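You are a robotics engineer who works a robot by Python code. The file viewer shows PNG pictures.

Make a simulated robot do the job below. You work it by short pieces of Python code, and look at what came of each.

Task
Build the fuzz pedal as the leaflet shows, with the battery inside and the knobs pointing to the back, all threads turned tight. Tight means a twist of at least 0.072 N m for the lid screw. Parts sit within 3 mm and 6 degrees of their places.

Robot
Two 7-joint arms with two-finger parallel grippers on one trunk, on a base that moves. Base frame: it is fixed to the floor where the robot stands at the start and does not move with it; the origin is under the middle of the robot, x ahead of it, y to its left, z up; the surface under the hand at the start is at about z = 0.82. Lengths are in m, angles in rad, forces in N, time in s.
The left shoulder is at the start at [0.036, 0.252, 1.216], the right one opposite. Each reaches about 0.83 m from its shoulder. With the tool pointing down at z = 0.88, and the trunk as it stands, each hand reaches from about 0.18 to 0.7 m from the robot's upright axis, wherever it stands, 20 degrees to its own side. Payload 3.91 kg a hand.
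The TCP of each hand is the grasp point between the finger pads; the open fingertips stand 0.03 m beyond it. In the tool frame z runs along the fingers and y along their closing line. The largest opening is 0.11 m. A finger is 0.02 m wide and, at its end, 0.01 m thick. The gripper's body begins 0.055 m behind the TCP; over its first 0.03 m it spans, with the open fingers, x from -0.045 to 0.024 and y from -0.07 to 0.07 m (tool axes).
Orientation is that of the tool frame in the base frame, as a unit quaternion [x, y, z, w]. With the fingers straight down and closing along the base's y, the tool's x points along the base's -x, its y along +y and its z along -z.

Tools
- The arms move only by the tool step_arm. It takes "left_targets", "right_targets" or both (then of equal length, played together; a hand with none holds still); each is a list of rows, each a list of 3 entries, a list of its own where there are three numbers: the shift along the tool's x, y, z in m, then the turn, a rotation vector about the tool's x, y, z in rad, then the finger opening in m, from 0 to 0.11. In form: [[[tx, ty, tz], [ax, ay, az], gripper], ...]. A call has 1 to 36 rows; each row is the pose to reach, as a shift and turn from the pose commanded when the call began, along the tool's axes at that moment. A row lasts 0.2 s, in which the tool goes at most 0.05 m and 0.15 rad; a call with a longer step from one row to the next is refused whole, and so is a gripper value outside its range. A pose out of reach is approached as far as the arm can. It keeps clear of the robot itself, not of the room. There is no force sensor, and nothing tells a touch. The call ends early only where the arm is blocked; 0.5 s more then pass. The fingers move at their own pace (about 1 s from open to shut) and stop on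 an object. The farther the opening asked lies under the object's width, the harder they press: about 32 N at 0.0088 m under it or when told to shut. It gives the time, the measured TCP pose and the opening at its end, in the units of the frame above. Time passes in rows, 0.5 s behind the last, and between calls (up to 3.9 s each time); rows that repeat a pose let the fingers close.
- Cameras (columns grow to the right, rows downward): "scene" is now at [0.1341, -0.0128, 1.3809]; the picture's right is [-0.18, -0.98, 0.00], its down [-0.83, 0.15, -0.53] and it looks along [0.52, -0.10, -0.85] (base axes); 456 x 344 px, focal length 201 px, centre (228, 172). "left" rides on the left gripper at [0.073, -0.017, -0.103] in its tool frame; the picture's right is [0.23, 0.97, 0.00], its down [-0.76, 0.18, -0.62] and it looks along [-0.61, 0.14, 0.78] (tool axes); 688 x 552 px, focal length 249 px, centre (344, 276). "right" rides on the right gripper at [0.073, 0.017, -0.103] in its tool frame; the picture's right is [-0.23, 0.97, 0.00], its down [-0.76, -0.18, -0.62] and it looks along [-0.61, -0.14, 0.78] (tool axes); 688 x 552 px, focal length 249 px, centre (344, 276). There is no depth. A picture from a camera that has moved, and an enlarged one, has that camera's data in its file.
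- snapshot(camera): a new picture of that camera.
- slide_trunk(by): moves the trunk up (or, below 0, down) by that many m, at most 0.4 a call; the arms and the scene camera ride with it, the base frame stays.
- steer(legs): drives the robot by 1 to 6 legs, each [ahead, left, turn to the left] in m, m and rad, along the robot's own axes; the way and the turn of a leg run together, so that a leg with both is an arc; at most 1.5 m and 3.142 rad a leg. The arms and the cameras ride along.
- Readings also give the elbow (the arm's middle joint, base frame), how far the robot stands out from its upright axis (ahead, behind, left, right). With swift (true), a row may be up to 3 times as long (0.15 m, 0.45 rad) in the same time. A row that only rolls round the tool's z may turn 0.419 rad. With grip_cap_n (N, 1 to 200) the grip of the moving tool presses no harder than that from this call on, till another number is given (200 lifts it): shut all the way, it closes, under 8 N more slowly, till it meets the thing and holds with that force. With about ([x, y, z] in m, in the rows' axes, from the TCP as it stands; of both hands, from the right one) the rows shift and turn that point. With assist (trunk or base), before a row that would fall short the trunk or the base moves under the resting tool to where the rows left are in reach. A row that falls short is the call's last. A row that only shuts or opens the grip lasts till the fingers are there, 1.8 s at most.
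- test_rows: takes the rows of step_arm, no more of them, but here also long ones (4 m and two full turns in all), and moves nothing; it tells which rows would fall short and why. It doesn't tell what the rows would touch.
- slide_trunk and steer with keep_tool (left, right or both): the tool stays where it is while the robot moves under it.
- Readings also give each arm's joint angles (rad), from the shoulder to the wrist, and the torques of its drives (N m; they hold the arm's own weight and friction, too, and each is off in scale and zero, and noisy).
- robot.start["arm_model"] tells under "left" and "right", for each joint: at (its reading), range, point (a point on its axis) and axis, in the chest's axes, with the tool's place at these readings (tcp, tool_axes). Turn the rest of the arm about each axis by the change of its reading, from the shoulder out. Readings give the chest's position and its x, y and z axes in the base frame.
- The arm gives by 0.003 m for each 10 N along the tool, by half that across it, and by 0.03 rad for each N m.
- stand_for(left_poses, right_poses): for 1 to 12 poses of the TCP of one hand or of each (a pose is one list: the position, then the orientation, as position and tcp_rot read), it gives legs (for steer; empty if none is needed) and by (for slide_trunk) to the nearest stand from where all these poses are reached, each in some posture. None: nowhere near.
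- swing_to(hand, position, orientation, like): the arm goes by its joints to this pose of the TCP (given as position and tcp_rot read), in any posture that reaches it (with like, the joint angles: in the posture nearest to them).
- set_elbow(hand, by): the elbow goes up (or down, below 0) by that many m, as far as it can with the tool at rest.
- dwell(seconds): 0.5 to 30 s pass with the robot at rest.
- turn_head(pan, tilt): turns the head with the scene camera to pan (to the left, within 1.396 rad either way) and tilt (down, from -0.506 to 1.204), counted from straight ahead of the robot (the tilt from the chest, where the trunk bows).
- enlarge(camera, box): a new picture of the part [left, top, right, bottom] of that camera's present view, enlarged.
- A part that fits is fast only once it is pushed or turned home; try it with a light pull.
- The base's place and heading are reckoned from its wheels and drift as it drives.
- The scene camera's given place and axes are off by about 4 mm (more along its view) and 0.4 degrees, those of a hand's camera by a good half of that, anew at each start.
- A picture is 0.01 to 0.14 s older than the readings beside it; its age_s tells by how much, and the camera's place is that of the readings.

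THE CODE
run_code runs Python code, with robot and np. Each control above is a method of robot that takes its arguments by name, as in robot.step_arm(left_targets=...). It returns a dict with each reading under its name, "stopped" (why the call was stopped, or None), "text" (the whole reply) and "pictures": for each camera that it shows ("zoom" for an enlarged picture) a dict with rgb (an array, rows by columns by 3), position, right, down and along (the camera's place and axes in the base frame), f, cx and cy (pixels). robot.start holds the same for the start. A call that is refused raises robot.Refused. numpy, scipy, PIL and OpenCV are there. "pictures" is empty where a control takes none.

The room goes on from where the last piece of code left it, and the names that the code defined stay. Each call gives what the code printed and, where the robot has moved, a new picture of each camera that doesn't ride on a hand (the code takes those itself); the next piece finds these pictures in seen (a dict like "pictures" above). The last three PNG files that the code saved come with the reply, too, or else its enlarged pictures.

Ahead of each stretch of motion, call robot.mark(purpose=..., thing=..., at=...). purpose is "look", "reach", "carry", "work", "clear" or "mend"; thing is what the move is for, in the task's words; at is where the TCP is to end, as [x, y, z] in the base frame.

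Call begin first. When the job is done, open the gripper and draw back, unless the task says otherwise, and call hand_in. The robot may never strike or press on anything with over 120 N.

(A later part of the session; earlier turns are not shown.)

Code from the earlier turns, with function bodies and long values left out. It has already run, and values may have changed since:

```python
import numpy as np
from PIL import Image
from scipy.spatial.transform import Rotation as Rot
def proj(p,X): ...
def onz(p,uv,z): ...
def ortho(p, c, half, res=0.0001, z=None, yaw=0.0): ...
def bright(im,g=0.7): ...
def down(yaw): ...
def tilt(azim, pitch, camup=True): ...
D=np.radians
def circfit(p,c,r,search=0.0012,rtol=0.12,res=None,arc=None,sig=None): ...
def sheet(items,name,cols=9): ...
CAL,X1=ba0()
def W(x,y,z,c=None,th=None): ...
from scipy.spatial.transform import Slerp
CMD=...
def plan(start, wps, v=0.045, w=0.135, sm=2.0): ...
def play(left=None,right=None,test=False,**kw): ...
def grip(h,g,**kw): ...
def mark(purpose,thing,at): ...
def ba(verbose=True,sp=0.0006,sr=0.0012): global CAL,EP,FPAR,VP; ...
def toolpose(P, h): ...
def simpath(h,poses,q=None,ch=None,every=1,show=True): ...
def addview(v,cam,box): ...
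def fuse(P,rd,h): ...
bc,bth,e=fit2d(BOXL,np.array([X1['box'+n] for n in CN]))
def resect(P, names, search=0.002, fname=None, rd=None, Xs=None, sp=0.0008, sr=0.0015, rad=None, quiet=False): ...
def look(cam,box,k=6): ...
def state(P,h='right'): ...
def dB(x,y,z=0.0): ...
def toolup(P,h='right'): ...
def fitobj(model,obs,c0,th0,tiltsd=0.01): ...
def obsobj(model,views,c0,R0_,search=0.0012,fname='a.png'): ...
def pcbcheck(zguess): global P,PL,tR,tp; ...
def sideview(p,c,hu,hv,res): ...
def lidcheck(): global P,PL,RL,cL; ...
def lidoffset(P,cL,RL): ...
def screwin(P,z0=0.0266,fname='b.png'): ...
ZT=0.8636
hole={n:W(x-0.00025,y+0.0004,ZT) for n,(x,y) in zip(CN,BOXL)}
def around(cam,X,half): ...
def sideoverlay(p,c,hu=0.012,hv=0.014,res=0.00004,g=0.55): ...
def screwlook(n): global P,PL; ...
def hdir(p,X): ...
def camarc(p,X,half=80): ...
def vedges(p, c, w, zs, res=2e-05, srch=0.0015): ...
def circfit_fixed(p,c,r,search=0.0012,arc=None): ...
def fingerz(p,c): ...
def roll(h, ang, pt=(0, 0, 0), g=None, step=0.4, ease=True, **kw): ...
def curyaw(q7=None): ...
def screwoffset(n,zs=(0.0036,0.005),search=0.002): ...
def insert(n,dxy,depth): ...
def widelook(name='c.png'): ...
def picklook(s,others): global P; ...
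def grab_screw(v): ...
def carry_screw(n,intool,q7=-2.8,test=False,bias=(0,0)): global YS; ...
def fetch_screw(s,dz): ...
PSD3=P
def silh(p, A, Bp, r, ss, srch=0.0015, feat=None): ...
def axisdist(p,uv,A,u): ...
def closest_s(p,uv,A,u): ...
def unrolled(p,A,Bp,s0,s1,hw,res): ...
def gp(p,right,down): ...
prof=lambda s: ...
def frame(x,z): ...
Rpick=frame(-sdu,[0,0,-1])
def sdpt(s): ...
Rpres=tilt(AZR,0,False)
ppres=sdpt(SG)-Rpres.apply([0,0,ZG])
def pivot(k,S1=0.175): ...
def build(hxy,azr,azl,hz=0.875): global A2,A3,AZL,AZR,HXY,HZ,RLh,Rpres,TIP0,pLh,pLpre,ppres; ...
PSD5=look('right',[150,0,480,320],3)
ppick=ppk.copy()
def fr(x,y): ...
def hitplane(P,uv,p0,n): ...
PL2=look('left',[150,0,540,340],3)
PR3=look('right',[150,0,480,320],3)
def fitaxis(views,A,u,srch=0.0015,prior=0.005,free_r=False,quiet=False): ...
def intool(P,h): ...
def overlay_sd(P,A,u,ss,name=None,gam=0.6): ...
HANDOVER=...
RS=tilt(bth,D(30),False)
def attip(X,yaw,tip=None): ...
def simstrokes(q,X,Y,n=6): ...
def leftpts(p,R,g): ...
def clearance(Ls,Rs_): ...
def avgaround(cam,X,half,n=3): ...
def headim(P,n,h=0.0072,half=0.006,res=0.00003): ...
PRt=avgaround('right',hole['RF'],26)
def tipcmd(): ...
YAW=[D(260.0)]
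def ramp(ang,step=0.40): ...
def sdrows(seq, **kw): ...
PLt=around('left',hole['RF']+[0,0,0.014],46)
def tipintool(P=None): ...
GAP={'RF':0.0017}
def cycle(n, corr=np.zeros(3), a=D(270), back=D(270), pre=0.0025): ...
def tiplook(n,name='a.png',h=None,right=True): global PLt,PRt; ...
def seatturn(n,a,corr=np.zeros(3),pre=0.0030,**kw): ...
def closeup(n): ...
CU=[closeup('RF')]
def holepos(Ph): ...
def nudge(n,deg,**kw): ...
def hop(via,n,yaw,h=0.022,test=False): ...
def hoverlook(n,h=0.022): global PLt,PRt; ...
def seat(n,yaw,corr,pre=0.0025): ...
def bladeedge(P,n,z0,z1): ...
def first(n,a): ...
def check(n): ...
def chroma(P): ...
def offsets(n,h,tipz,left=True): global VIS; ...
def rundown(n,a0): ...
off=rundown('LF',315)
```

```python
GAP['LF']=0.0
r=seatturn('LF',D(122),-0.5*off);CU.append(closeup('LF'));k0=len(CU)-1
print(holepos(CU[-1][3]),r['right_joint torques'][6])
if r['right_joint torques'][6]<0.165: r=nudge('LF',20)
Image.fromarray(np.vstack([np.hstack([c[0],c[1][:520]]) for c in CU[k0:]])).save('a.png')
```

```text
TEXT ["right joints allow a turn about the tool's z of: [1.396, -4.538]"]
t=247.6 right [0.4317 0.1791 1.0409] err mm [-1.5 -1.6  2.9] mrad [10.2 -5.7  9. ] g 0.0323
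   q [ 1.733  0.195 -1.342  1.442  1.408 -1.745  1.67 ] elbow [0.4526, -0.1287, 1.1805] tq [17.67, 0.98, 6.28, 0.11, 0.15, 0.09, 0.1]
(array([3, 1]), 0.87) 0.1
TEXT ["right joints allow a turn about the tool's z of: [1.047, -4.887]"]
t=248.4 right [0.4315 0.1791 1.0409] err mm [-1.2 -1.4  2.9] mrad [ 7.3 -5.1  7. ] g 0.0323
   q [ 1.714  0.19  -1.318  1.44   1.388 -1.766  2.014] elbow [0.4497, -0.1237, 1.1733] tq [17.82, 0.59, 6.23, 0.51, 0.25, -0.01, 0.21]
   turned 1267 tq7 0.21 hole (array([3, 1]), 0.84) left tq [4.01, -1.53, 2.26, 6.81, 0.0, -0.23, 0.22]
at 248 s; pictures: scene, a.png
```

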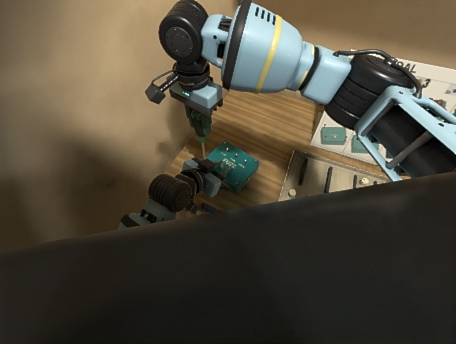

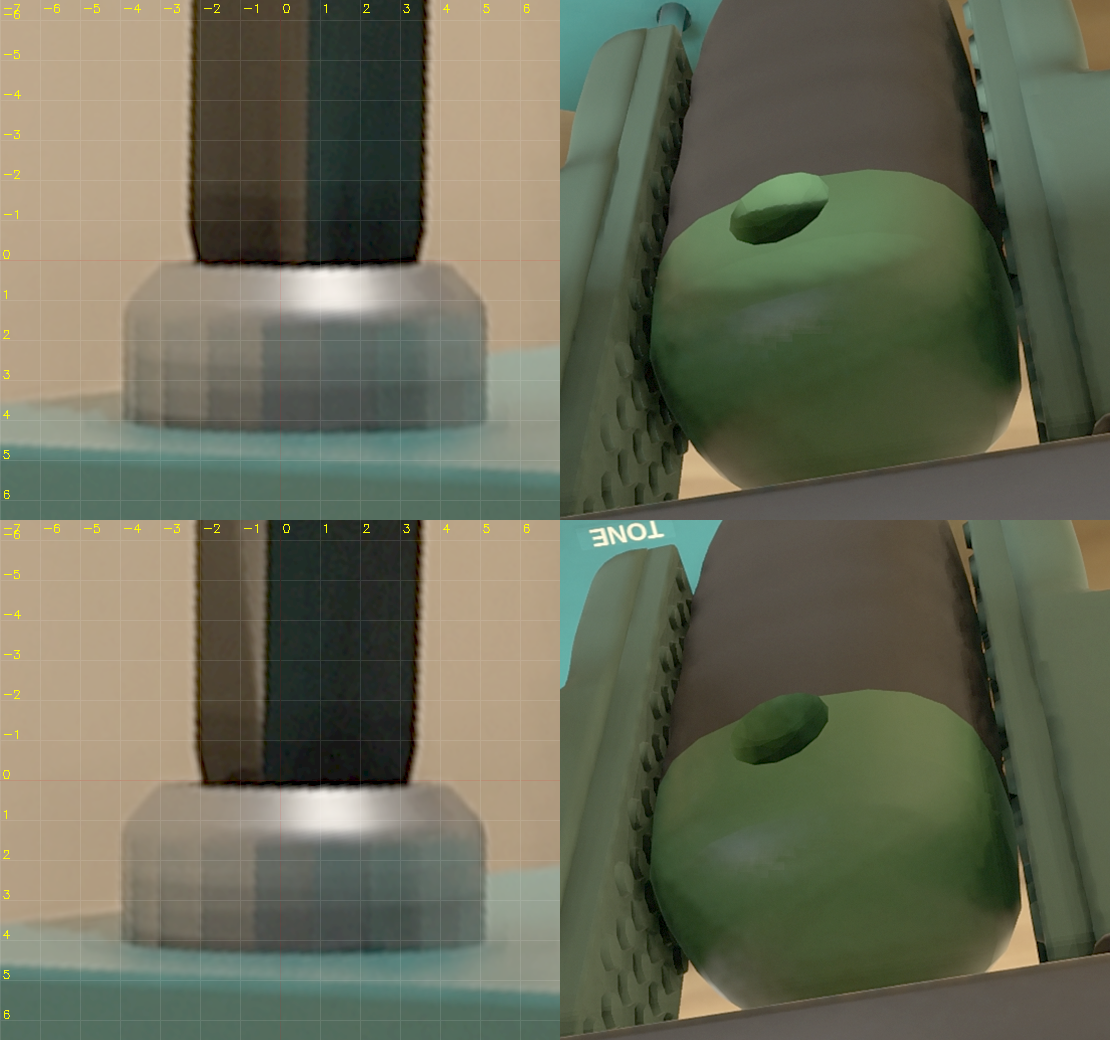

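```python
BIAS=np.array([-0.0008,-0.0011,0])
r=hop([(-0.04,0.062,0.018),(0.0,0.05,0.027),(0.03,-0.02,0.027),(0.045,-0.055,0.02)],'RB',252,h=0.014)
hoverlook('RB');off=offsets('RB',0.0065,0.0145)
```

```text
clear 27.3 rows 17 [[-0.046, 0.062, 0.011], [-0.039, 0.062, 0.018], [-0.028, 0.058, 0.021], [-0.014, 0.054, 0.024], [0.0, 0.05, 0.027], [0.007, 0.035, 0.027], [0.013, 0.019, 0.027], [0.02, 0.003, 0.027], [0.027, -0.012, 0.027], [0.033, -0.026, 0.026], [0.038, -0.039, 0.023], [0.043, -0.05, 0.021], [0.047, -0.058, 0.018], [0.049, -0.063, 0.014]]
[ 1.72  0.18 -1.32  1.43  1.39 -1.77  2.02] elb [ 0.451 -0.122  1.176] gap 0.435 err 0.0
[ 1.8   0.27 -1.35  1.39  1.47 -1.76  0.29] elb [ 0.464 -0.149  1.202] gap 0.46 err 0.0
[ 1.79  0.57 -1.36  1.73  1.53 -1.75 -1.82] elb [ 0.482 -0.246  1.201] gap 0.553 err 0.0
[ 1.77  0.66 -1.37  1.81  1.53 -1.73 -2.73] elb [ 0.482 -0.275  1.197] gap 0.582 err 0.0
TEXT ["right joints allow a turn about the tool's z of: [5.76, -0.175]"]
t=252.1 right [0.484  0.0306 1.0549] err mm [1.3 0.  1. ] mrad [1.6 1.2 3.2] g 0.0323
   q [ 1.782  0.66  -1.367  1.817  1.539 -1.733 -2.73 ] elbow [0.4815, -0.2761, 1.1942] tq [18.17, 0.23, 7.63, -0.38, -0.04, 0.04, -0.01]
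shaft in tool [  0.2937   0.7518 160.3   ]
mm right side/along/shaft, left side [0.9  1.09 1.23 0.44] widths 6.89 5.94 9.18 5.4 xy [-1.16  0.11] res [ 0.15 -0.3  -0.17  0.09]
at 252 s; pictures: scene, a.png
```

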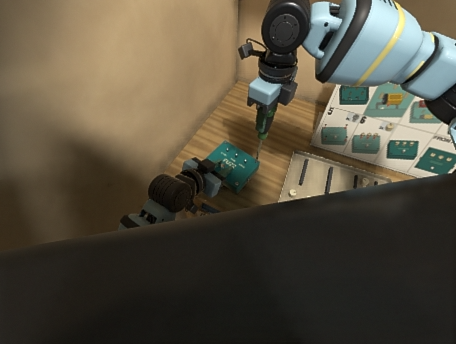

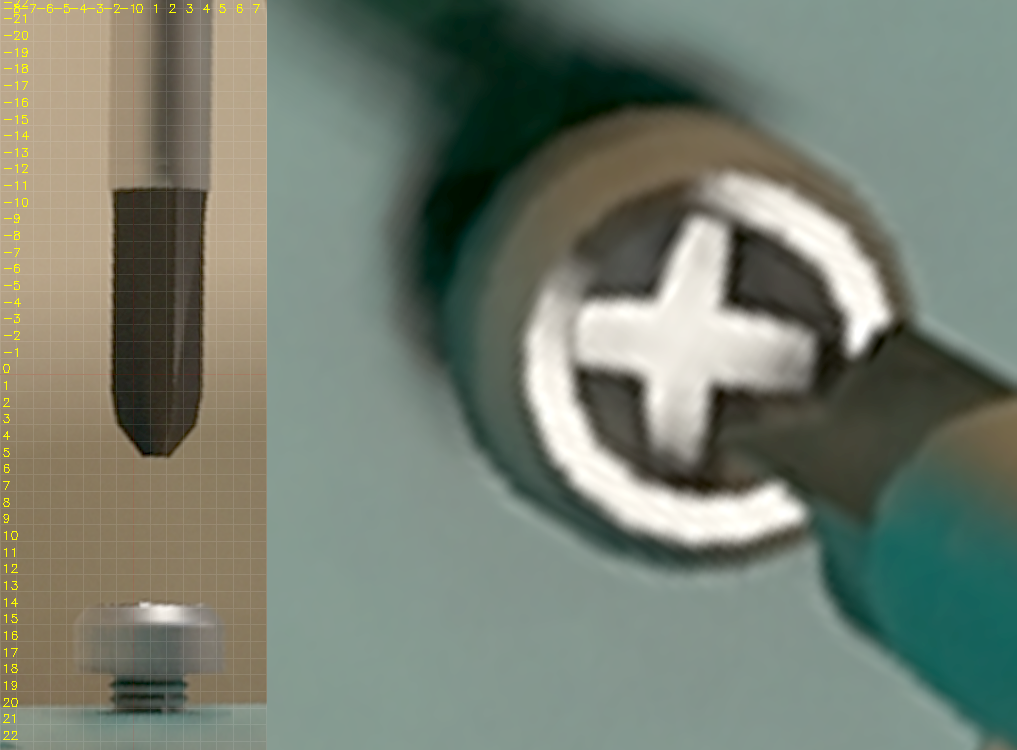

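```python
TIP=np.array([0.0006,0.0012,0.1763])
r=seat('RB',252,np.array([0.00045,0.00035,0]))
a=tiplook('RB')
```

```text
TEXT ["right joints allow a turn about the tool's z of: [5.76, -0.175]"]
t=253.1 right [0.4818 0.0284 1.0439] err mm [-1.3 -2.5  3. ] mrad [1.6 1.2 0.4] g 0.0323
   q [ 1.761  0.661 -1.375  1.819  1.517 -1.716 -2.73 ] elbow [0.4836, -0.2753, 1.1902] tq [17.38, 0.84, 7.45, 0.28, -0.14, 0.21, -0.02]
at 253 s; pictures: scene, a.png
```

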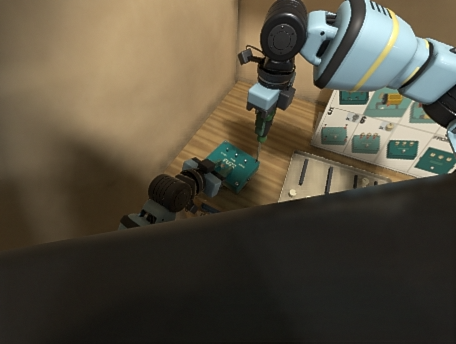

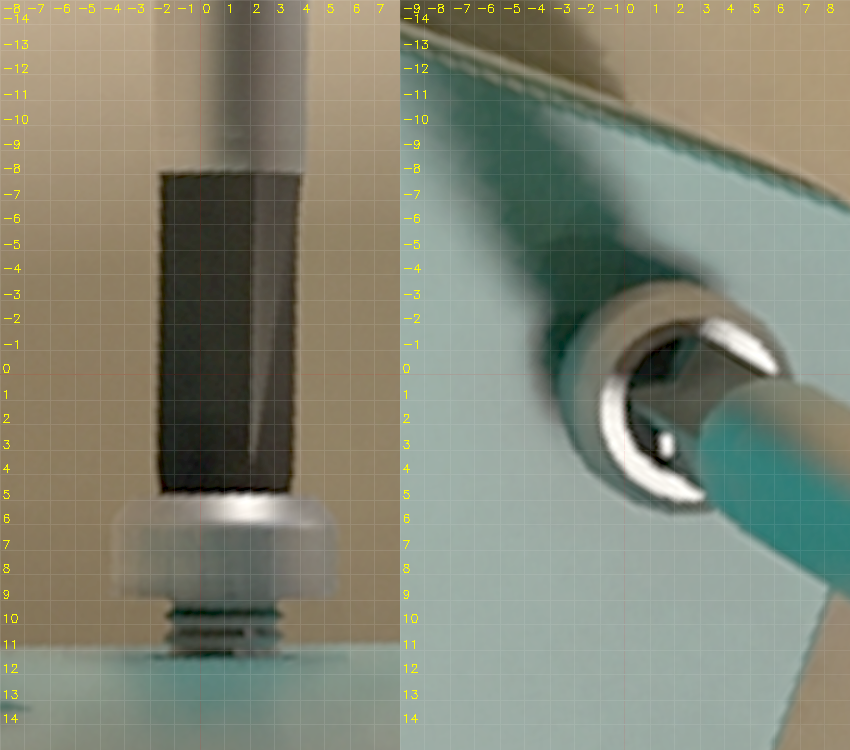

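```python
_off0=offsets
def offsets(n,h,tipz,left=True):
    # the head's centre from the rim of its recess, which shows in every view
    P=PRt;d=hole[n]-P['position'];d[2]=0;d/=np.linalg.norm(d);a0=np.arctan2(d[0],d[1]);e=np.array([d[1],-d[0]])
    c=[]
    for Q,hh,rr,arc in ((P,h,0.00275,1.9),(P,h-0.0035,0.0045,1.7),(chroma(P),h-0.0035,0.0045,1.7)):
        X,r_,_=circfit(Q,hole[n]+[0,-0.001,hh],rr,search=0.0022,rtol=0.01,arc=(a0-arc,a0+arc));c.append(X)
    Xh=np.median(c,0);tp_,tR_=toolpose(P,'right');Xt=onz(P,proj(P,tp_+tR_.apply(TIP+[-0.0003,-0.0003,0])),ZT+tipz);o=(Xt-Xh)[:2]
    rows=[e,0.4*d[:2]];rhs=[e@o,0.4*d[:2]@o]
    P=PLt;d=hole[n]-P['position'];d[2]=0;d/=np.linalg.norm(d);e=np.array([d[1],-d[0]])
    uh,wh=vedges(P,hole[n]+[0,0,0.001],0.009,(h-0.0034,h-0.0018),srch=0.003);u2,w2=bladeedge(P,n,tipz+0.0035,tipz+0.006)
    rows.append(1.5*e);rhs.append(1.5*(u2-uh))
    A=np.array(rows);b=np.array(rhs);x=np.linalg.solve(A.T@A+0.05*np.eye(2),A.T@b)
    print('heads',((np.array(c)-hole[n])[:,:2]*1000).round(1).tolist(),'mm',(b*1000/[1,0.4,1.5]).round(2),'xy',(x*1000).round(2))
    return np.r_[x,0]
off=rundown('RB',315)
```

```text
TEXT ["right joints allow a turn about the tool's z of: [4.887, -1.047]"]
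t=259.7 right [0.4828 0.0316 1.0465] err mm [-0.6 -0.3  0.1] mrad [-3.9 -0.9  1.3] g 0.0323
   q [ 1.763  0.651 -1.377  1.81   1.52  -1.719 -1.944] elbow [0.4838, -0.271, 1.1945] tq [18.14, 1.37, 8.09, 0.15, -0.1, 0.11, 0.0]
heads [[-0.3, -2.8], [-0.3, -2.9], [-0.3, -2.8]] mm [ 1.05  0.14 -0.48] xy [-0.49  0.87]
   gap model 1.75 turned 315
TEXT ["right joints allow a turn about the tool's z of: [4.887, -1.047]"]
t=266.0 right [0.4833 0.0318 1.0466] err mm [-0.3  0.3  0.8] mrad [-1.  -4.4  1.3] g 0.0323
   q [ 1.766  0.651 -1.379  1.81   1.52  -1.719 -1.941] elbow [0.4838, -0.271, 1.1945] tq [17.87, 1.25, 8.47, 0.43, -0.13, 0.19, 0.06]
heads [[-0.1, -1.6], [-0.1, -1.7], [-0.1, -1.7]] mm [ 1.07 -0.39 -1.1 ] xy [0.18 1.14]
   gap model 1.15 turned 585
TEXT ["right joints allow a turn about the tool's z of: [4.887, -1.047]"]
t=272.4 right [0.4835 0.0326 1.0446] err mm [-0.   1.7 -0.6] mrad [-1.5 -2.4  1.3] g 0.0323
   q [ 1.751  0.653 -1.361  1.815  1.51  -1.731 -1.944] elbow [0.4828, -0.2732, 1.1864] tq [18.15, 1.03, 7.97, 0.0, -0.11, 0.2, -0.03]
heads [[-0.1, -1.3], [-0.1, -1.3], [-0.1, -1.3]] mm [ 0.21  0.05 -0.18] xy [-0.03  0.21]
   gap model 0.55 turned 855
TEXT ["right joints allow a turn about the tool's z of: [3.316, -2.618]"]
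t=278.0 right [0.4862 0.0312 1.046 ] err mm [0.8 0.1 1.4] mrad [-0.7  2.7 -3.2] g 0.0323
   q [ 1.735  0.653 -1.34   1.806  1.504 -1.742 -0.382] elbow [0.4809, -0.2728, 1.1867] tq [18.01, 0.63, 7.69, 0.72, -0.09, 0.19, -0.1]
heads [[-0.3, -1.0], [-0.3, -1.2], [-0.1, -0.4]] mm [-0.28 -1.24  0.68] xy [-0.03 -0.8 ]
   gap model -0.05 turned 1125
at 278 s; pictures: scene, a.png
```

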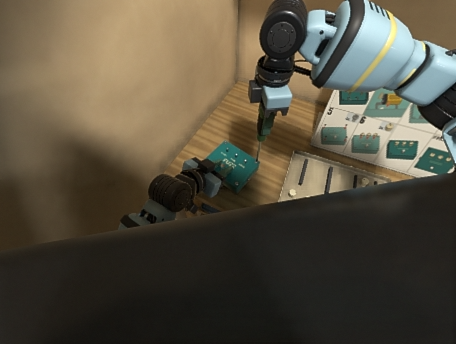

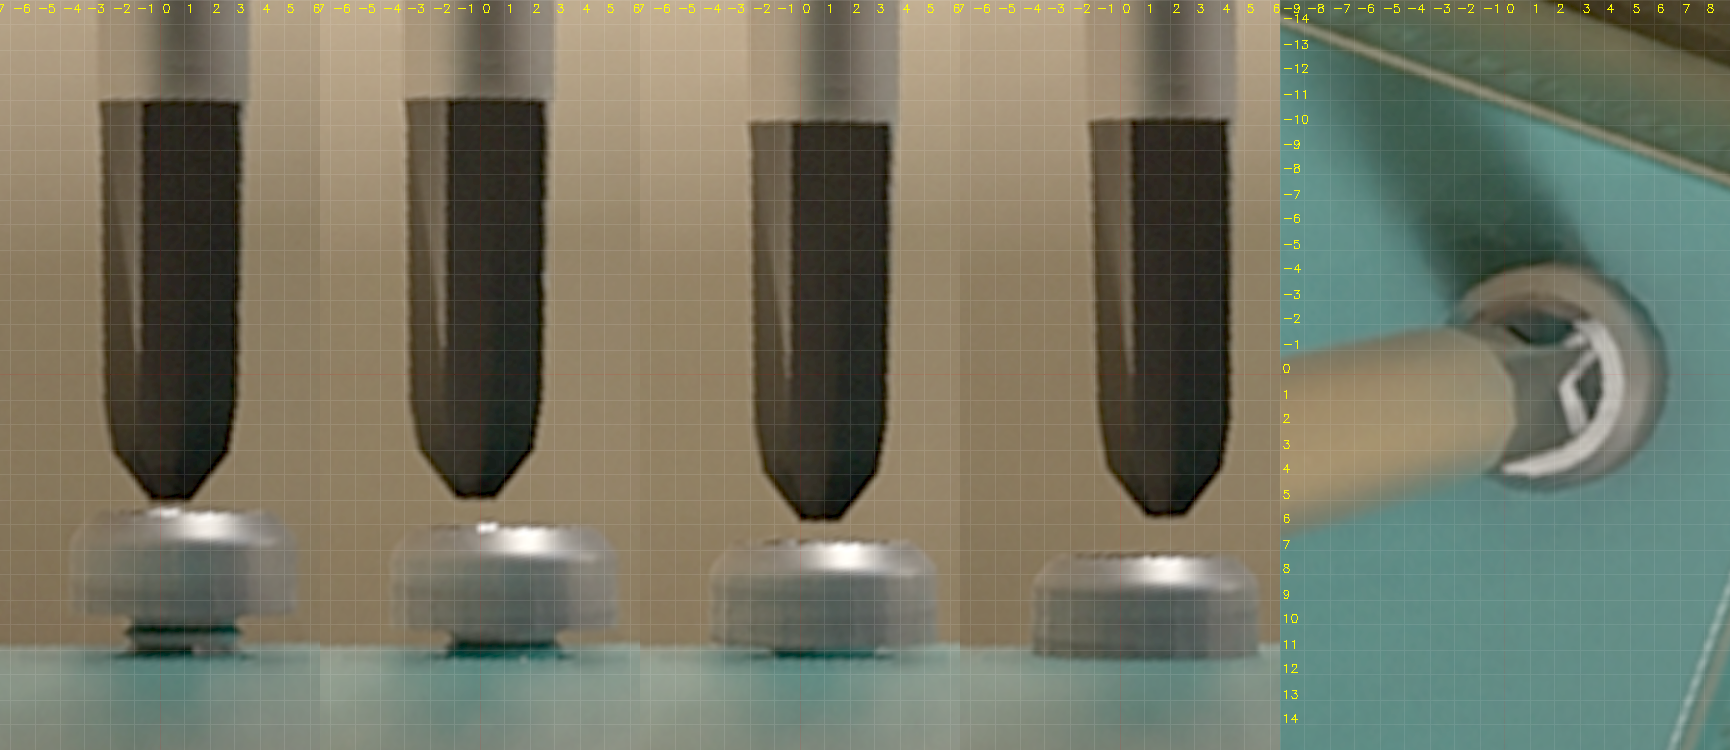

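```python
GAP['RB']=0.0
r=seatturn('RB',D(135),-0.5*off);CU.append(closeup('RB'));k0=len(CU)-1
print(holepos(CU[-1][3]),r['right_joint torques'][6])
if r['right_joint torques'][6]<0.165: r=nudge('RB',20)
Image.fromarray(np.vstack([np.hstack([c[0],c[1][:520]]) for c in CU[k0:]])).save('a.png')
```

```text
TEXT ["right joints allow a turn about the tool's z of: [1.047, -4.887]"]
t=280.5 right [0.4841 0.0291 1.0407] err mm [-0.7  0.   2.7] mrad [ 3.6 -2.6  4.9] g 0.0323
   q [ 1.658  0.646 -1.258  1.817  1.449 -1.787  1.963] elbow [0.4789, -0.273, 1.1707] tq [16.87, 1.07, 6.39, -0.23, 0.05, -0.18, 0.13]
(array([4, 0]), 0.92) 0.13
TEXT ["right joints allow a turn about the tool's z of: [0.698, -5.236]"]
t=281.4 right [0.4846 0.0287 1.0407] err mm [ 0.2 -0.4  2.7] mrad [ 2.5  1.2 12.1] g 0.0323
   q [ 1.66   0.648 -1.257  1.815  1.454 -1.787  2.302] elbow [0.4789, -0.273, 1.1707] tq [16.03, 2.0, 6.44, 0.57, -0.13, 0.1, 0.23]
   turned 1280 tq7 0.23 hole (array([4, 0]), 0.82) left tq [4.15, -1.7, 2.23, 6.66, 0.09, -0.21, 0.21]
at 281 s; pictures: scene, a.png
```

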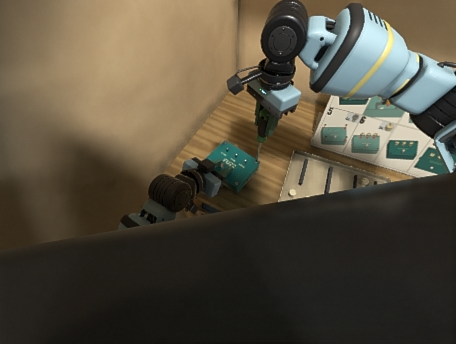

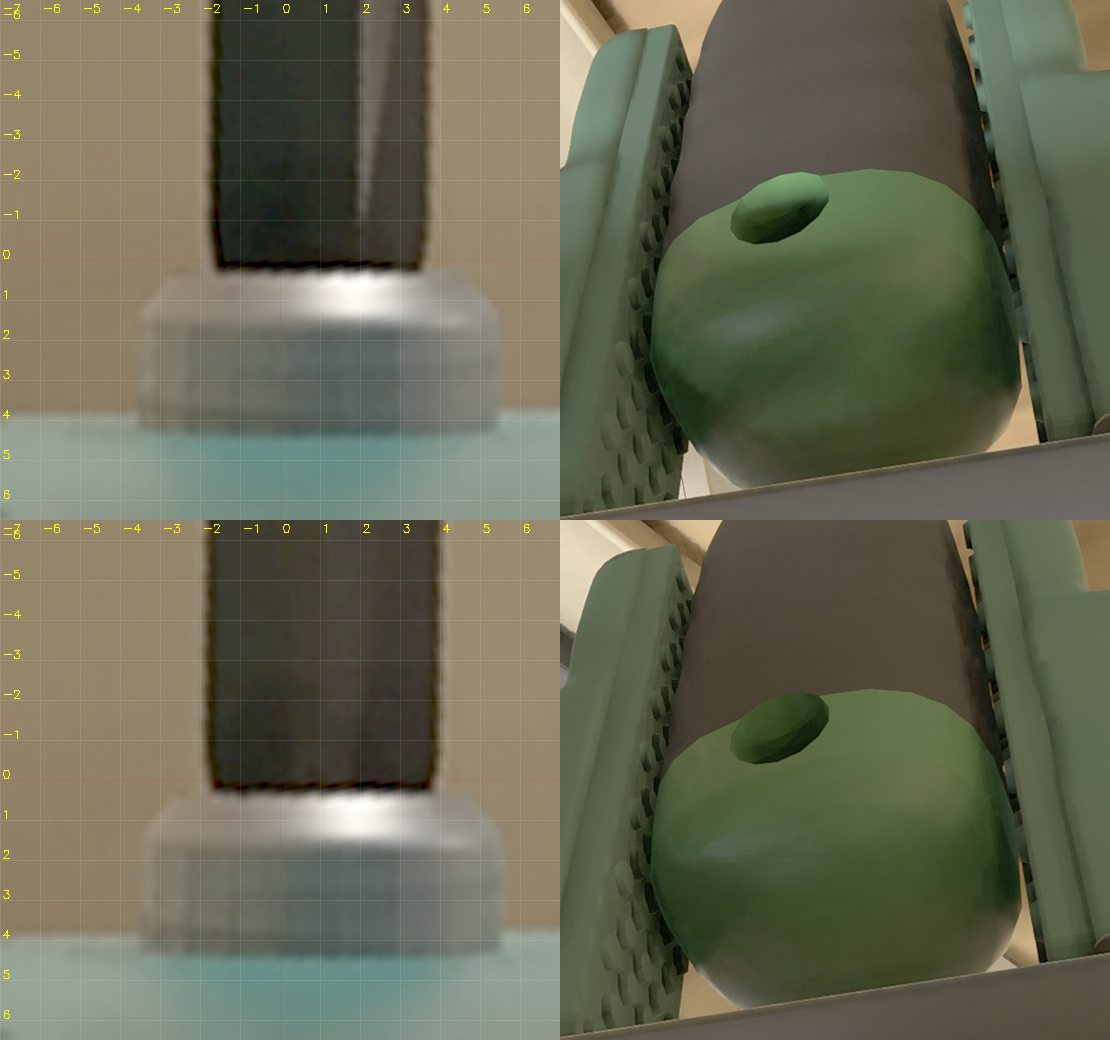

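```python
pH,RH,_=HANDOVER['right'];pLH,RLH,_=HANDOVER['left']
t0=tipcmd();t1=t0.copy();t1[2]=ZT+0.007;tH=pH+RH.apply(TIP);print(np.degrees(YAW[0]),tH)
N=12;A=np.cumsum(np.r_[0.5,np.ones(N-2),0.5])/(N-1);y0=YAW[0];y1=D(120);dR=down(y1).inv()*RH
Rr_=[(*attip((t0+t1)/2,y0),0.0),(*attip(t1,y0),0.0)]
for a in A:
    R_=down(y0+(y1-y0)*a)*Rot.from_rotvec(dR.as_rotvec()*a);t=t1+(tH-t1)*[a,a,min(1,3*a)];Rr_.append((t-R_.apply(TIP),R_,0.0))
pl0=CMD['left'][0];back=pLH+RLH.apply([0,0,-0.045])
Ll_=[tuple(CMD['left'])]*2+plan(CMD['left'],[(pl0+[0,0,0.008],RS,0.03,0.006),(pl0-RS.apply([0,0,0.025])+[0,0,0.035],RS,0.05,0.02),(back,RLH,0.05,0.028,0.12),(pLH,RLH,0.05,0.016)],sm=1.5)
print(len(Rr_),len(Ll_),clearance(Ll_,Rr_))
q=simpath('right',Rr_,every=5);ql=simpath('left',Ll_,every=4)
```

```text
-38.0 [ 0.3964 -0.0035  0.8744]
14 15 [75.8, 75.8, 74.4, 73.2, 71.3, 76.1, 71.7, 62.1, 56.7, 41.6, 36.1, 19.1, 9.5, 12.7, 11.6]
[ 1.66  0.65 -1.26  1.82  1.46 -1.79  2.32] elb [ 0.48  -0.273  1.168] gap 0.581 err 0.0
[ 1.68  0.68 -1.27  1.93  1.5  -1.79  1.53] elb [ 0.48  -0.283  1.174] gap 0.591 err 0.0
[ 1.69  0.71 -1.28  2.07  1.54 -1.78  0.4 ] elb [ 0.479 -0.292  1.176] gap 0.6 err 0.0
[ 1.69  0.71 -1.29  2.14  1.56 -1.79 -0.16] elb [ 0.479 -0.292  1.176] gap 0.599 err 0.0
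[ 0.44  0.04 -0.61  1.87  0.36 -0.94 -0.25] elb [-0.038  0.212  0.89 ] gap 0.162 err 0.0
[ 0.45  0.05 -0.6   1.95  0.36 -1.01 -0.23] elb [-0.038  0.214  0.891] gap 0.16 err 0.0
[ 0.36  0.11 -0.65  2.1   0.54 -0.82 -0.32] elb [-0.071  0.217  0.886] gap 0.161 err 0.0
[ 0.4   0.11 -0.79  2.03  0.73 -0.52 -0.49] elb [-0.06   0.219  0.888] gap 0.158 err 0.0
[ 0.43  0.06 -0.8   1.97  0.72 -0.52 -0.5 ] elb [-0.044  0.208  0.889] gap 0.166 err 0.0
at 281 s; pictures: none, as the robot has not moved
```

```python
Ll_=[tuple(CMD['left'])]*1+Ll_
print(clearance(Ll_,Rr_))
mark('carry','screwdriver',pH)
r=play(left=Ll_,right=Rr_,swift=True);YAW[0]=y1
PL7=look('left',[150,0,540,340],3)
Image.fromarray(np.hstack([bright(PL2['rgb'][::-1,::-1][:,300:850],0.6),bright(PL7['rgb'][::-1,::-1][:,300:850],0.6)])).save('a.png')
```

```text
[75.8, 75.8, 74.4, 72.1, 71.7, 69.3, 74.2, 69.1, 57.9, 50.5, 35.0, 33.7, 18.6, 12.0, 12.7, 11.6]
TEXT ["left joints allow a turn about the tool's z of: [5.585, -0.349]", "right joints allow a turn about the tool's z of: [3.142, -2.793]"]
t=284.9 left [0.3855 0.0072 0.9956] err mm [-0.1 -0.1 -0.4] mrad [0.8 0.7 0.5] g 0.0501
   q [ 0.429  0.058 -0.803  1.983  0.709 -0.527 -0.487] elbow [-0.0456, 0.2078, 0.8892] tq [4.57, -4.51, 2.7, 10.56, 0.3, 0.9, 0.22]
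t=284.9 right [ 0.3984 -0.0016  1.0503] err mm [-0.6 -0.2 -0.4] mrad [-3.9  4.5 -0. ] g 0.0323
   q [ 1.749  0.714 -1.349  2.135  1.587 -1.742 -0.159] elbow [0.4825, -0.2946, 1.1908] tq [15.92, 1.21, 7.6, -0.3, 0.01, 0.16, 0.01]
at 285 s; pictures: scene, a.png
```

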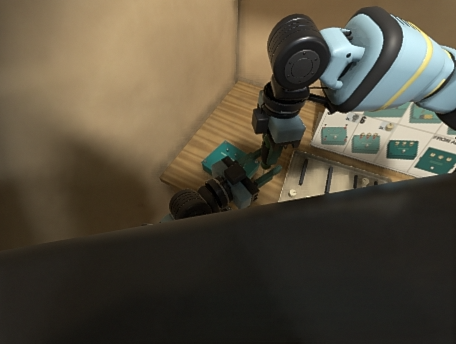

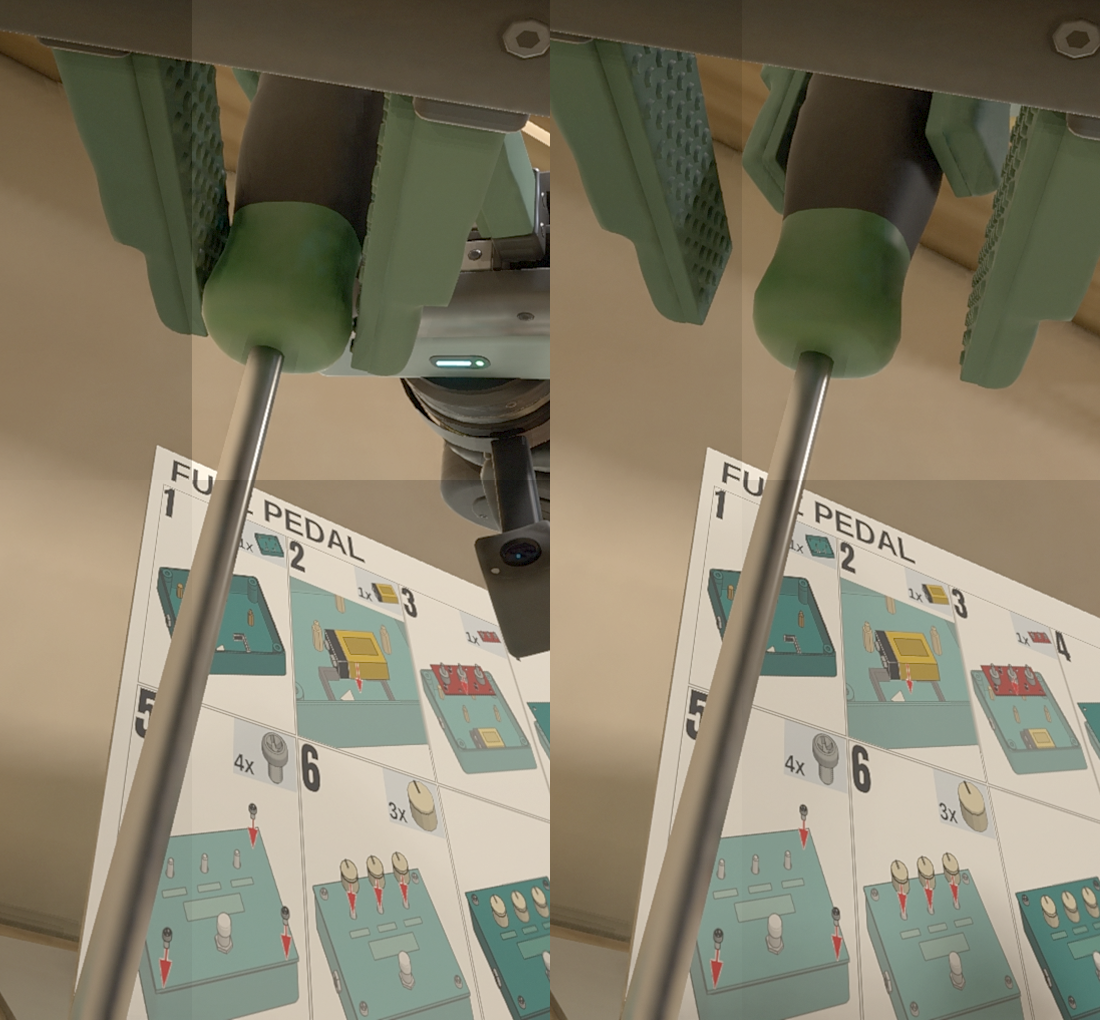

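```python
mark('reach','screwdriver',pLH)
r=grip('left',0.0)
if 0.025<r['left_grip_width']<0.029:
    HXY=np.array([0.40,0.0]);HZ=0.875
    pP,RP0=pivot(0.0);assert np.allclose(pP,ppres)
    mark('reach','screwdriver',pP)
    r=grip('right',0.045)
    A3b=plan(CMD['right'],[(*pivot(k),0.045) for k in np.arange(5,-1,-1)/6],w=0.14)
    simpath('right',A3b,every=4)
    r=play(right=A3b)
    PR8=look('right',[150,0,480,320],3)
    Image.fromarray(np.hstack([bright(PR3['rgb'][:,250:800],0.7),bright(PR8['rgb'][:,250:800],0.7)])).save('a.png')
```

```text
TEXT ["left joints allow a turn about the tool's z of: [5.585, -0.349]"]
t=285.6 left [0.3856 0.0073 0.9955] err mm [ 0.   0.  -0.5] mrad [0.9 0.7 3.1] g 0.0271
   q [ 0.429  0.058 -0.803  1.981  0.709 -0.527 -0.485] elbow [-0.0474, 0.2105, 0.8897] tq [4.96, -3.87, 2.6, 10.87, 0.52, 1.08, 0.23]
TEXT ["right joints allow a turn about the tool's z of: [3.142, -2.793]"]
t=286.2 right [ 0.3985 -0.0014  1.0505] err mm [-0.5 -0.  -0.2] mrad [-1.4  0.8 -1.8] g 0.0451
   q [ 1.749  0.714 -1.349  2.136  1.583 -1.744 -0.157] elbow [0.4825, -0.2946, 1.1908] tq [16.14, 0.81, 7.05, 0.12, -0.13, 0.15, 0.02]
[ 1.74  0.73 -1.34  2.14  1.58 -1.71 -0.17] elb [ 0.48  -0.3    1.188] gap 0.607 err 0.0
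[ 1.54  0.98 -1.15  2.19  1.71 -1.31 -0.41] elb [ 0.454 -0.384  1.161] gap 0.694 err 0.0
[ 1.22  1.17 -0.99  2.15  2.11 -0.9  -0.92] elb [ 0.412 -0.449  1.136] gap 0.764 err 0.0
[ 0.82  1.13 -0.78  2.01  2.69 -0.85 -1.58] elb [ 0.38  -0.464  1.088] gap 0.782 err 0.0
[ 0.79  1.12 -0.77  2.    2.72 -0.86 -1.61] elb [ 0.378 -0.463  1.084] gap 0.782 err 0.0
TEXT ["right joints allow a turn about the tool's z of: [4.712, -1.92]"]
t=289.4 right [ 0.4116 -0.0184  1.0611] err mm [1.  0.  0.4] mrad [-1.2  0.7  3.5] g 0.0451
   q [ 0.719  1.087 -0.668  2.     2.651 -0.892 -1.55 ] elbow [0.3727, -0.4604, 1.0729] tq [11.0, 9.85, 7.22, 2.83, 0.88, 0.06, -0.02]
at 289 s; pictures: scene, a.png
```

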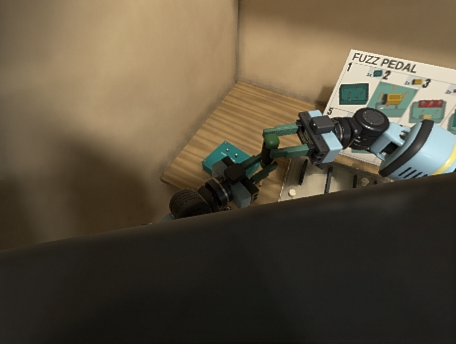

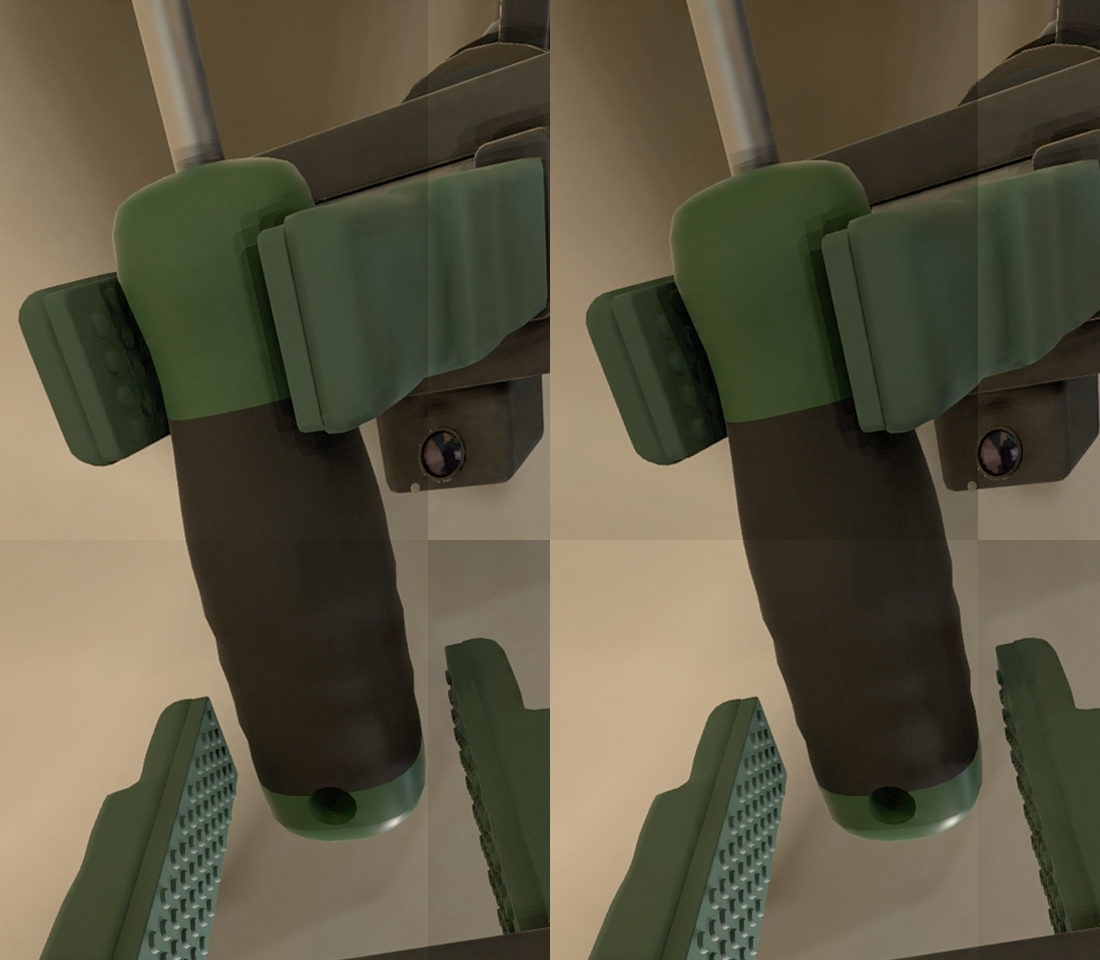

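```python
p_,R_,_=CMD['right'];p_=p_+R_.apply([0,0.0015,0])
r=play(right=[(p_,R_,0.045),(p_,R_,0.0)])
assert 0.030<r['right_grip_width']<0.034
pLpark=W(-0.115,-0.04,0.90);RLpark=tilt(bth+D(8),D(30),False)
back=pLH+RLH.apply([0,0,-0.042])
Ll_=plan((pLH,RLH,0.05),[(back,RLH,0.05,0.02),(pLpark,RLpark,0.11,0.02,0.1)])
sl=Slerp([0,1],Rot.concatenate([Rpick,Rpres]));t0=ppick+Rpick.apply(TIP0)+[0,0,0.06];t1=sdpt(0)
wp=[(t0+(t1-t0)*k-sl(k).apply(TIP0),sl(k),0.0) for k in np.arange(5,-1,-1)/6]+[(ppick+[0,0,0.018],Rpick,0.0,0.02)]
Rr_=[tuple(CMD['right'])]*2+plan(CMD['right'],wp)
q=simpath('right',Rr_,every=4);ql=simpath('left',Ll_,every=4)
print([(p+R.apply(TIP0)).round(3).tolist() for p,R,g in Rr_[::2]])
mark('clear','screwdriver',back)
r=grip('left',0.05)
mark('carry','screwdriver',Rr_[-1][0])
r=play(left=Ll_,right=Rr_)
PR9=look('right',[150,0,480,320],3)
Image.fromarray(np.hstack([bright(PSD5['rgb'][:,150:850],0.7),bright(PR9['rgb'][:,150:850],0.7)])).save('a.png');state(PR9)
```

```text
TEXT ["right joints allow a turn about the tool's z of: [4.712, -1.92]"]
t=290.3 right [ 0.4094 -0.02    1.061 ] err mm [ 0.  -0.8  0.3] mrad [-3.7  2.1  3.5] g 0.0317
   q [ 0.691  1.077 -0.637  2.005  2.628 -0.897 -1.532] elbow [0.3698, -0.4586, 1.0668] tq [11.4, 10.03, 6.93, 3.37, 0.88, 0.1, -0.04]
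[ 0.69  1.08 -0.64  2.01  2.63 -0.89 -1.53] elb [ 0.37  -0.461  1.065] gap 0.781 err 0.0
[ 0.82  1.23 -0.76  2.18  2.41 -0.72 -1.22] elb [ 0.377 -0.483  1.114] gap 0.801 err 0.0
[ 1.15  1.29 -1.02  2.41  1.67 -0.83 -0.3 ] elb [ 0.391 -0.482  1.152] gap 0.799 err 0.0
[ 1.21  1.18 -1.17  2.48  1.26 -1.3   0.17] elb [ 0.41  -0.453  1.133] gap 0.768 err 0.0
[ 1.12  1.12 -1.31  2.41  1.03 -1.43  0.26] elb [ 0.408 -0.442  1.105] gap 0.757 err 0.0
[ 1.11  1.11 -1.32  2.4   1.01 -1.42  0.25] elb [ 0.407 -0.441  1.104] gap 0.757 err 0.0
[ 0.42  0.08 -0.8   1.99  0.72 -0.52 -0.49] elb [-0.048  0.212  0.888] gap 0.163 err 0.0
[ 0.27  0.12 -0.69  2.14  0.56 -0.68 -0.39] elb [-0.098  0.201  0.883] gap 0.18 err 0.0
[ 0.14 -0.01 -0.59  2.16  0.18 -0.95 -0.26] elb [-0.113  0.148  0.884] gap 0.234 err 0.0
[ 0.13 -0.04 -0.57  2.15  0.1  -1.01 -0.24] elb [-0.112  0.138  0.885] gap 0.244 err 0.0
[[0.399, -0.001, 0.875], [0.398, -0.007, 0.875], [0.394, -0.051, 0.875], [0.388, -0.102, 0.877], [0.381, -0.153, 0.878], [0.375, -0.204, 0.88], [0.369, -0.255, 0.882], [0.363, -0.296, 0.877], [0.362, -0.3, 0.847]]
TEXT ["left joints allow a turn about the tool's z of: [5.585, -0.349]"]
t=291.3 left [0.3855 0.0076 0.9952] err mm [-0.1  0.3 -0.8] mrad [-0.5  1.1  1.8] g 0.0499
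   q [ 0.428  0.063 -0.806  1.974  0.717 -0.517 -0.49 ] elbow [-0.0468, 0.2092, 0.8897] tq [4.53, -4.33, 2.98, 11.07, 0.36, 0.9, 0.24]
TEXT ["left joints allow a turn about the tool's z of: [5.411, 0.0]", "right joints allow a turn about the tool's z of: [3.142, -3.316]"]
t=295.4 left [0.3375 0.1086 0.8987] err mm [ 0.3  0.8 -1.3] mrad [-2.4 -3.1 -2.9] g 0.1098
   q [ 0.164  0.005 -0.6    2.15   0.094 -0.997 -0.176] elbow [-0.1131, 0.1563, 0.8843] tq [2.47, -2.99, 0.53, 10.51, 0.27, 0.99, 0.24]
t=295.4 right [ 0.3696 -0.1207  0.8819] err mm [-0.  -2.8  0.3] mrad [-1.9  0.7 -1.7] g 0.0317
   q [ 1.051  1.115 -1.248  2.398  1.011 -1.438  0.23 ] elbow [0.3976, -0.4431, 1.097] tq [10.6, 6.74, 5.9, 3.6, 0.06, 0.08, -0.06]
tcp box [  -7.64 -244.13  881.8 ] yaw 107.08 tilt [ 2.1 98. ] minus cmd [ 0.37 -2.56  0.22]
at 295 s; pictures: scene, a.png
```

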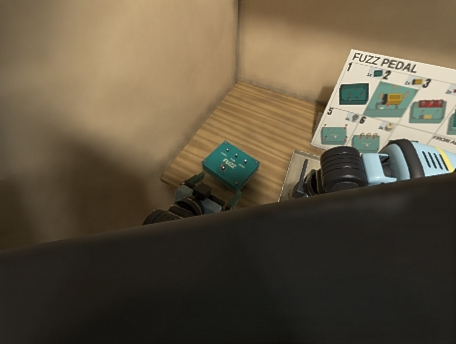

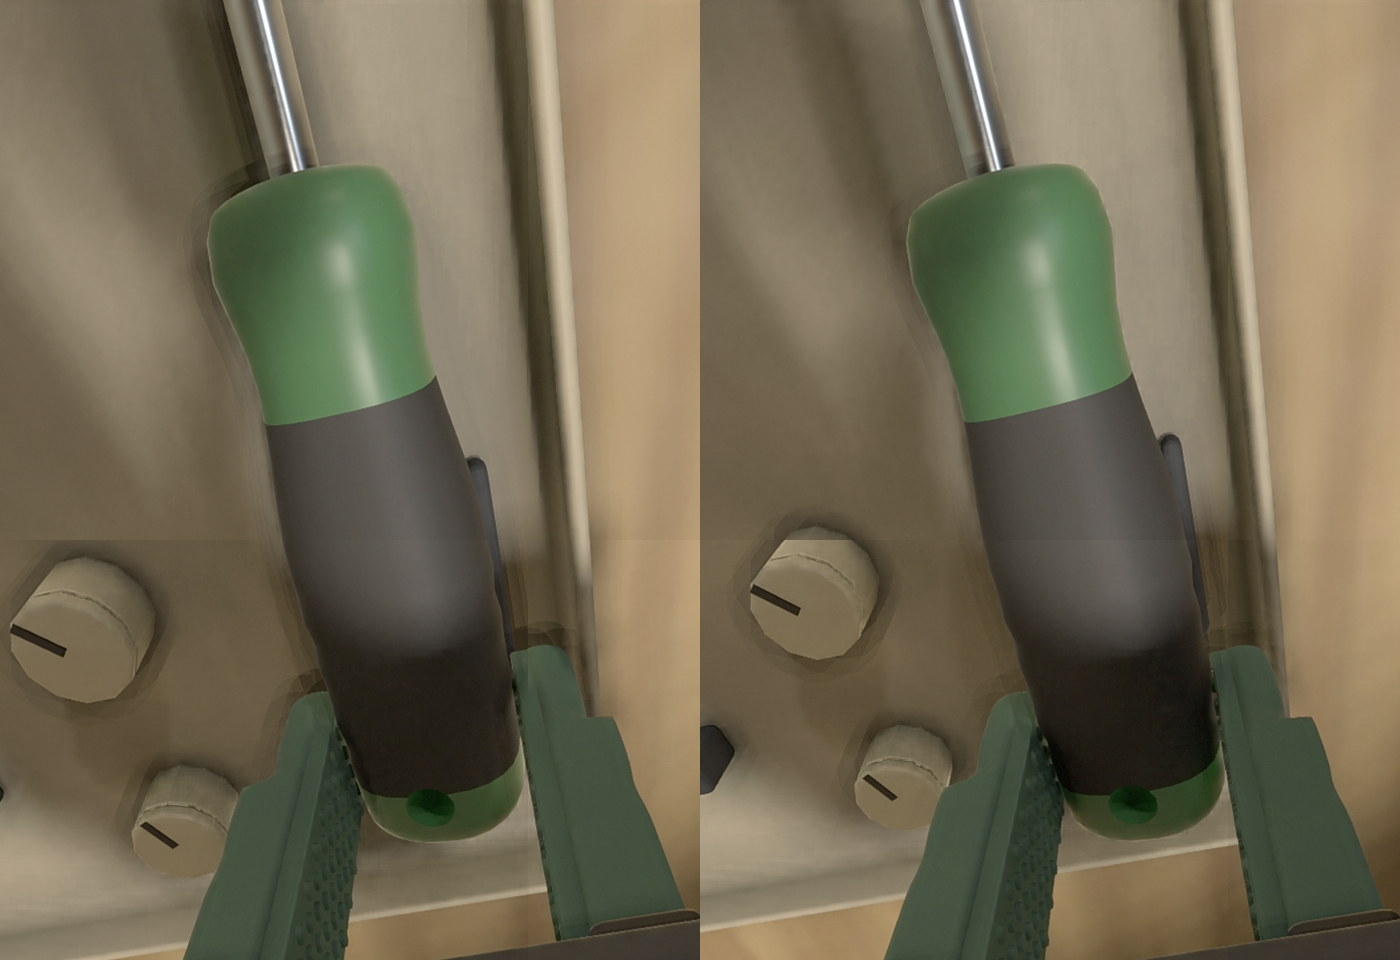

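```python
pdn=ppick+[-0.0002,0.0008,0.0]
mark('carry','screwdriver',pdn)
ps=plan(CMD['right'],[(pdn,Rpick,0.0,0.006)],sm=1.5)
r=play(right=ps+[ps[-1],(pdn,Rpick,0.038)])
PR10=look('right',[150,0,480,320],3);state(PR10)
Image.fromarray(np.hstack([bright(PSD5['rgb'][:,150:850],0.7),bright(PR10['rgb'][:,150:850],0.7)])).save('a.png')
def knobim(P,X,half=0.014,res=0.00007,yaw=0): return bright(ortho(P,X,half,res,yaw=yaw),0.7)
ims=[]
for n in ('kn1','kn2'):
    X=X1[n].copy();ims.append((n,knobim(around('right',X,30),X)))
ims.append(('kn3',knobim(VP['R2'] if 'rgb' in VP['R2'] else PSD3,X1['kn3'])))
sheet(ims,'b.png',3);print(X1['kn1'],X1['kn2'],X1['kn3'],VP.keys())
```

```text
TEXT ["right joints allow a turn about the tool's z of: [3.316, -3.316]"]
t=297.2 right [ 0.3698 -0.1183  0.8645] err mm [ 0.4 -1.2  0.9] mrad [1.1 6.2 1.4] g 0.0378
   q [ 1.021  1.096 -1.265  2.361  0.97  -1.408  0.218] elbow [0.401, -0.4411, 1.0878] tq [10.08, 6.74, 5.61, 3.95, -0.16, 0.3, -0.02]
tcp box [  -8.69 -241.66  863.98] yaw 107.19 tilt [-1.4 99.9] minus cmd [ 0.41 -0.68  0.41]
[ 0.4322 -0.1018  0.8396] [ 0.4269 -0.1511  0.8396] [ 0.5493 -0.3081  0.8396] dict_keys(['S0', 'L0', 'R0', 'R1', 'R2', 'L1', 'S1', 'R3'])
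at 297 s; pictures: scene, a.png, b.png
```

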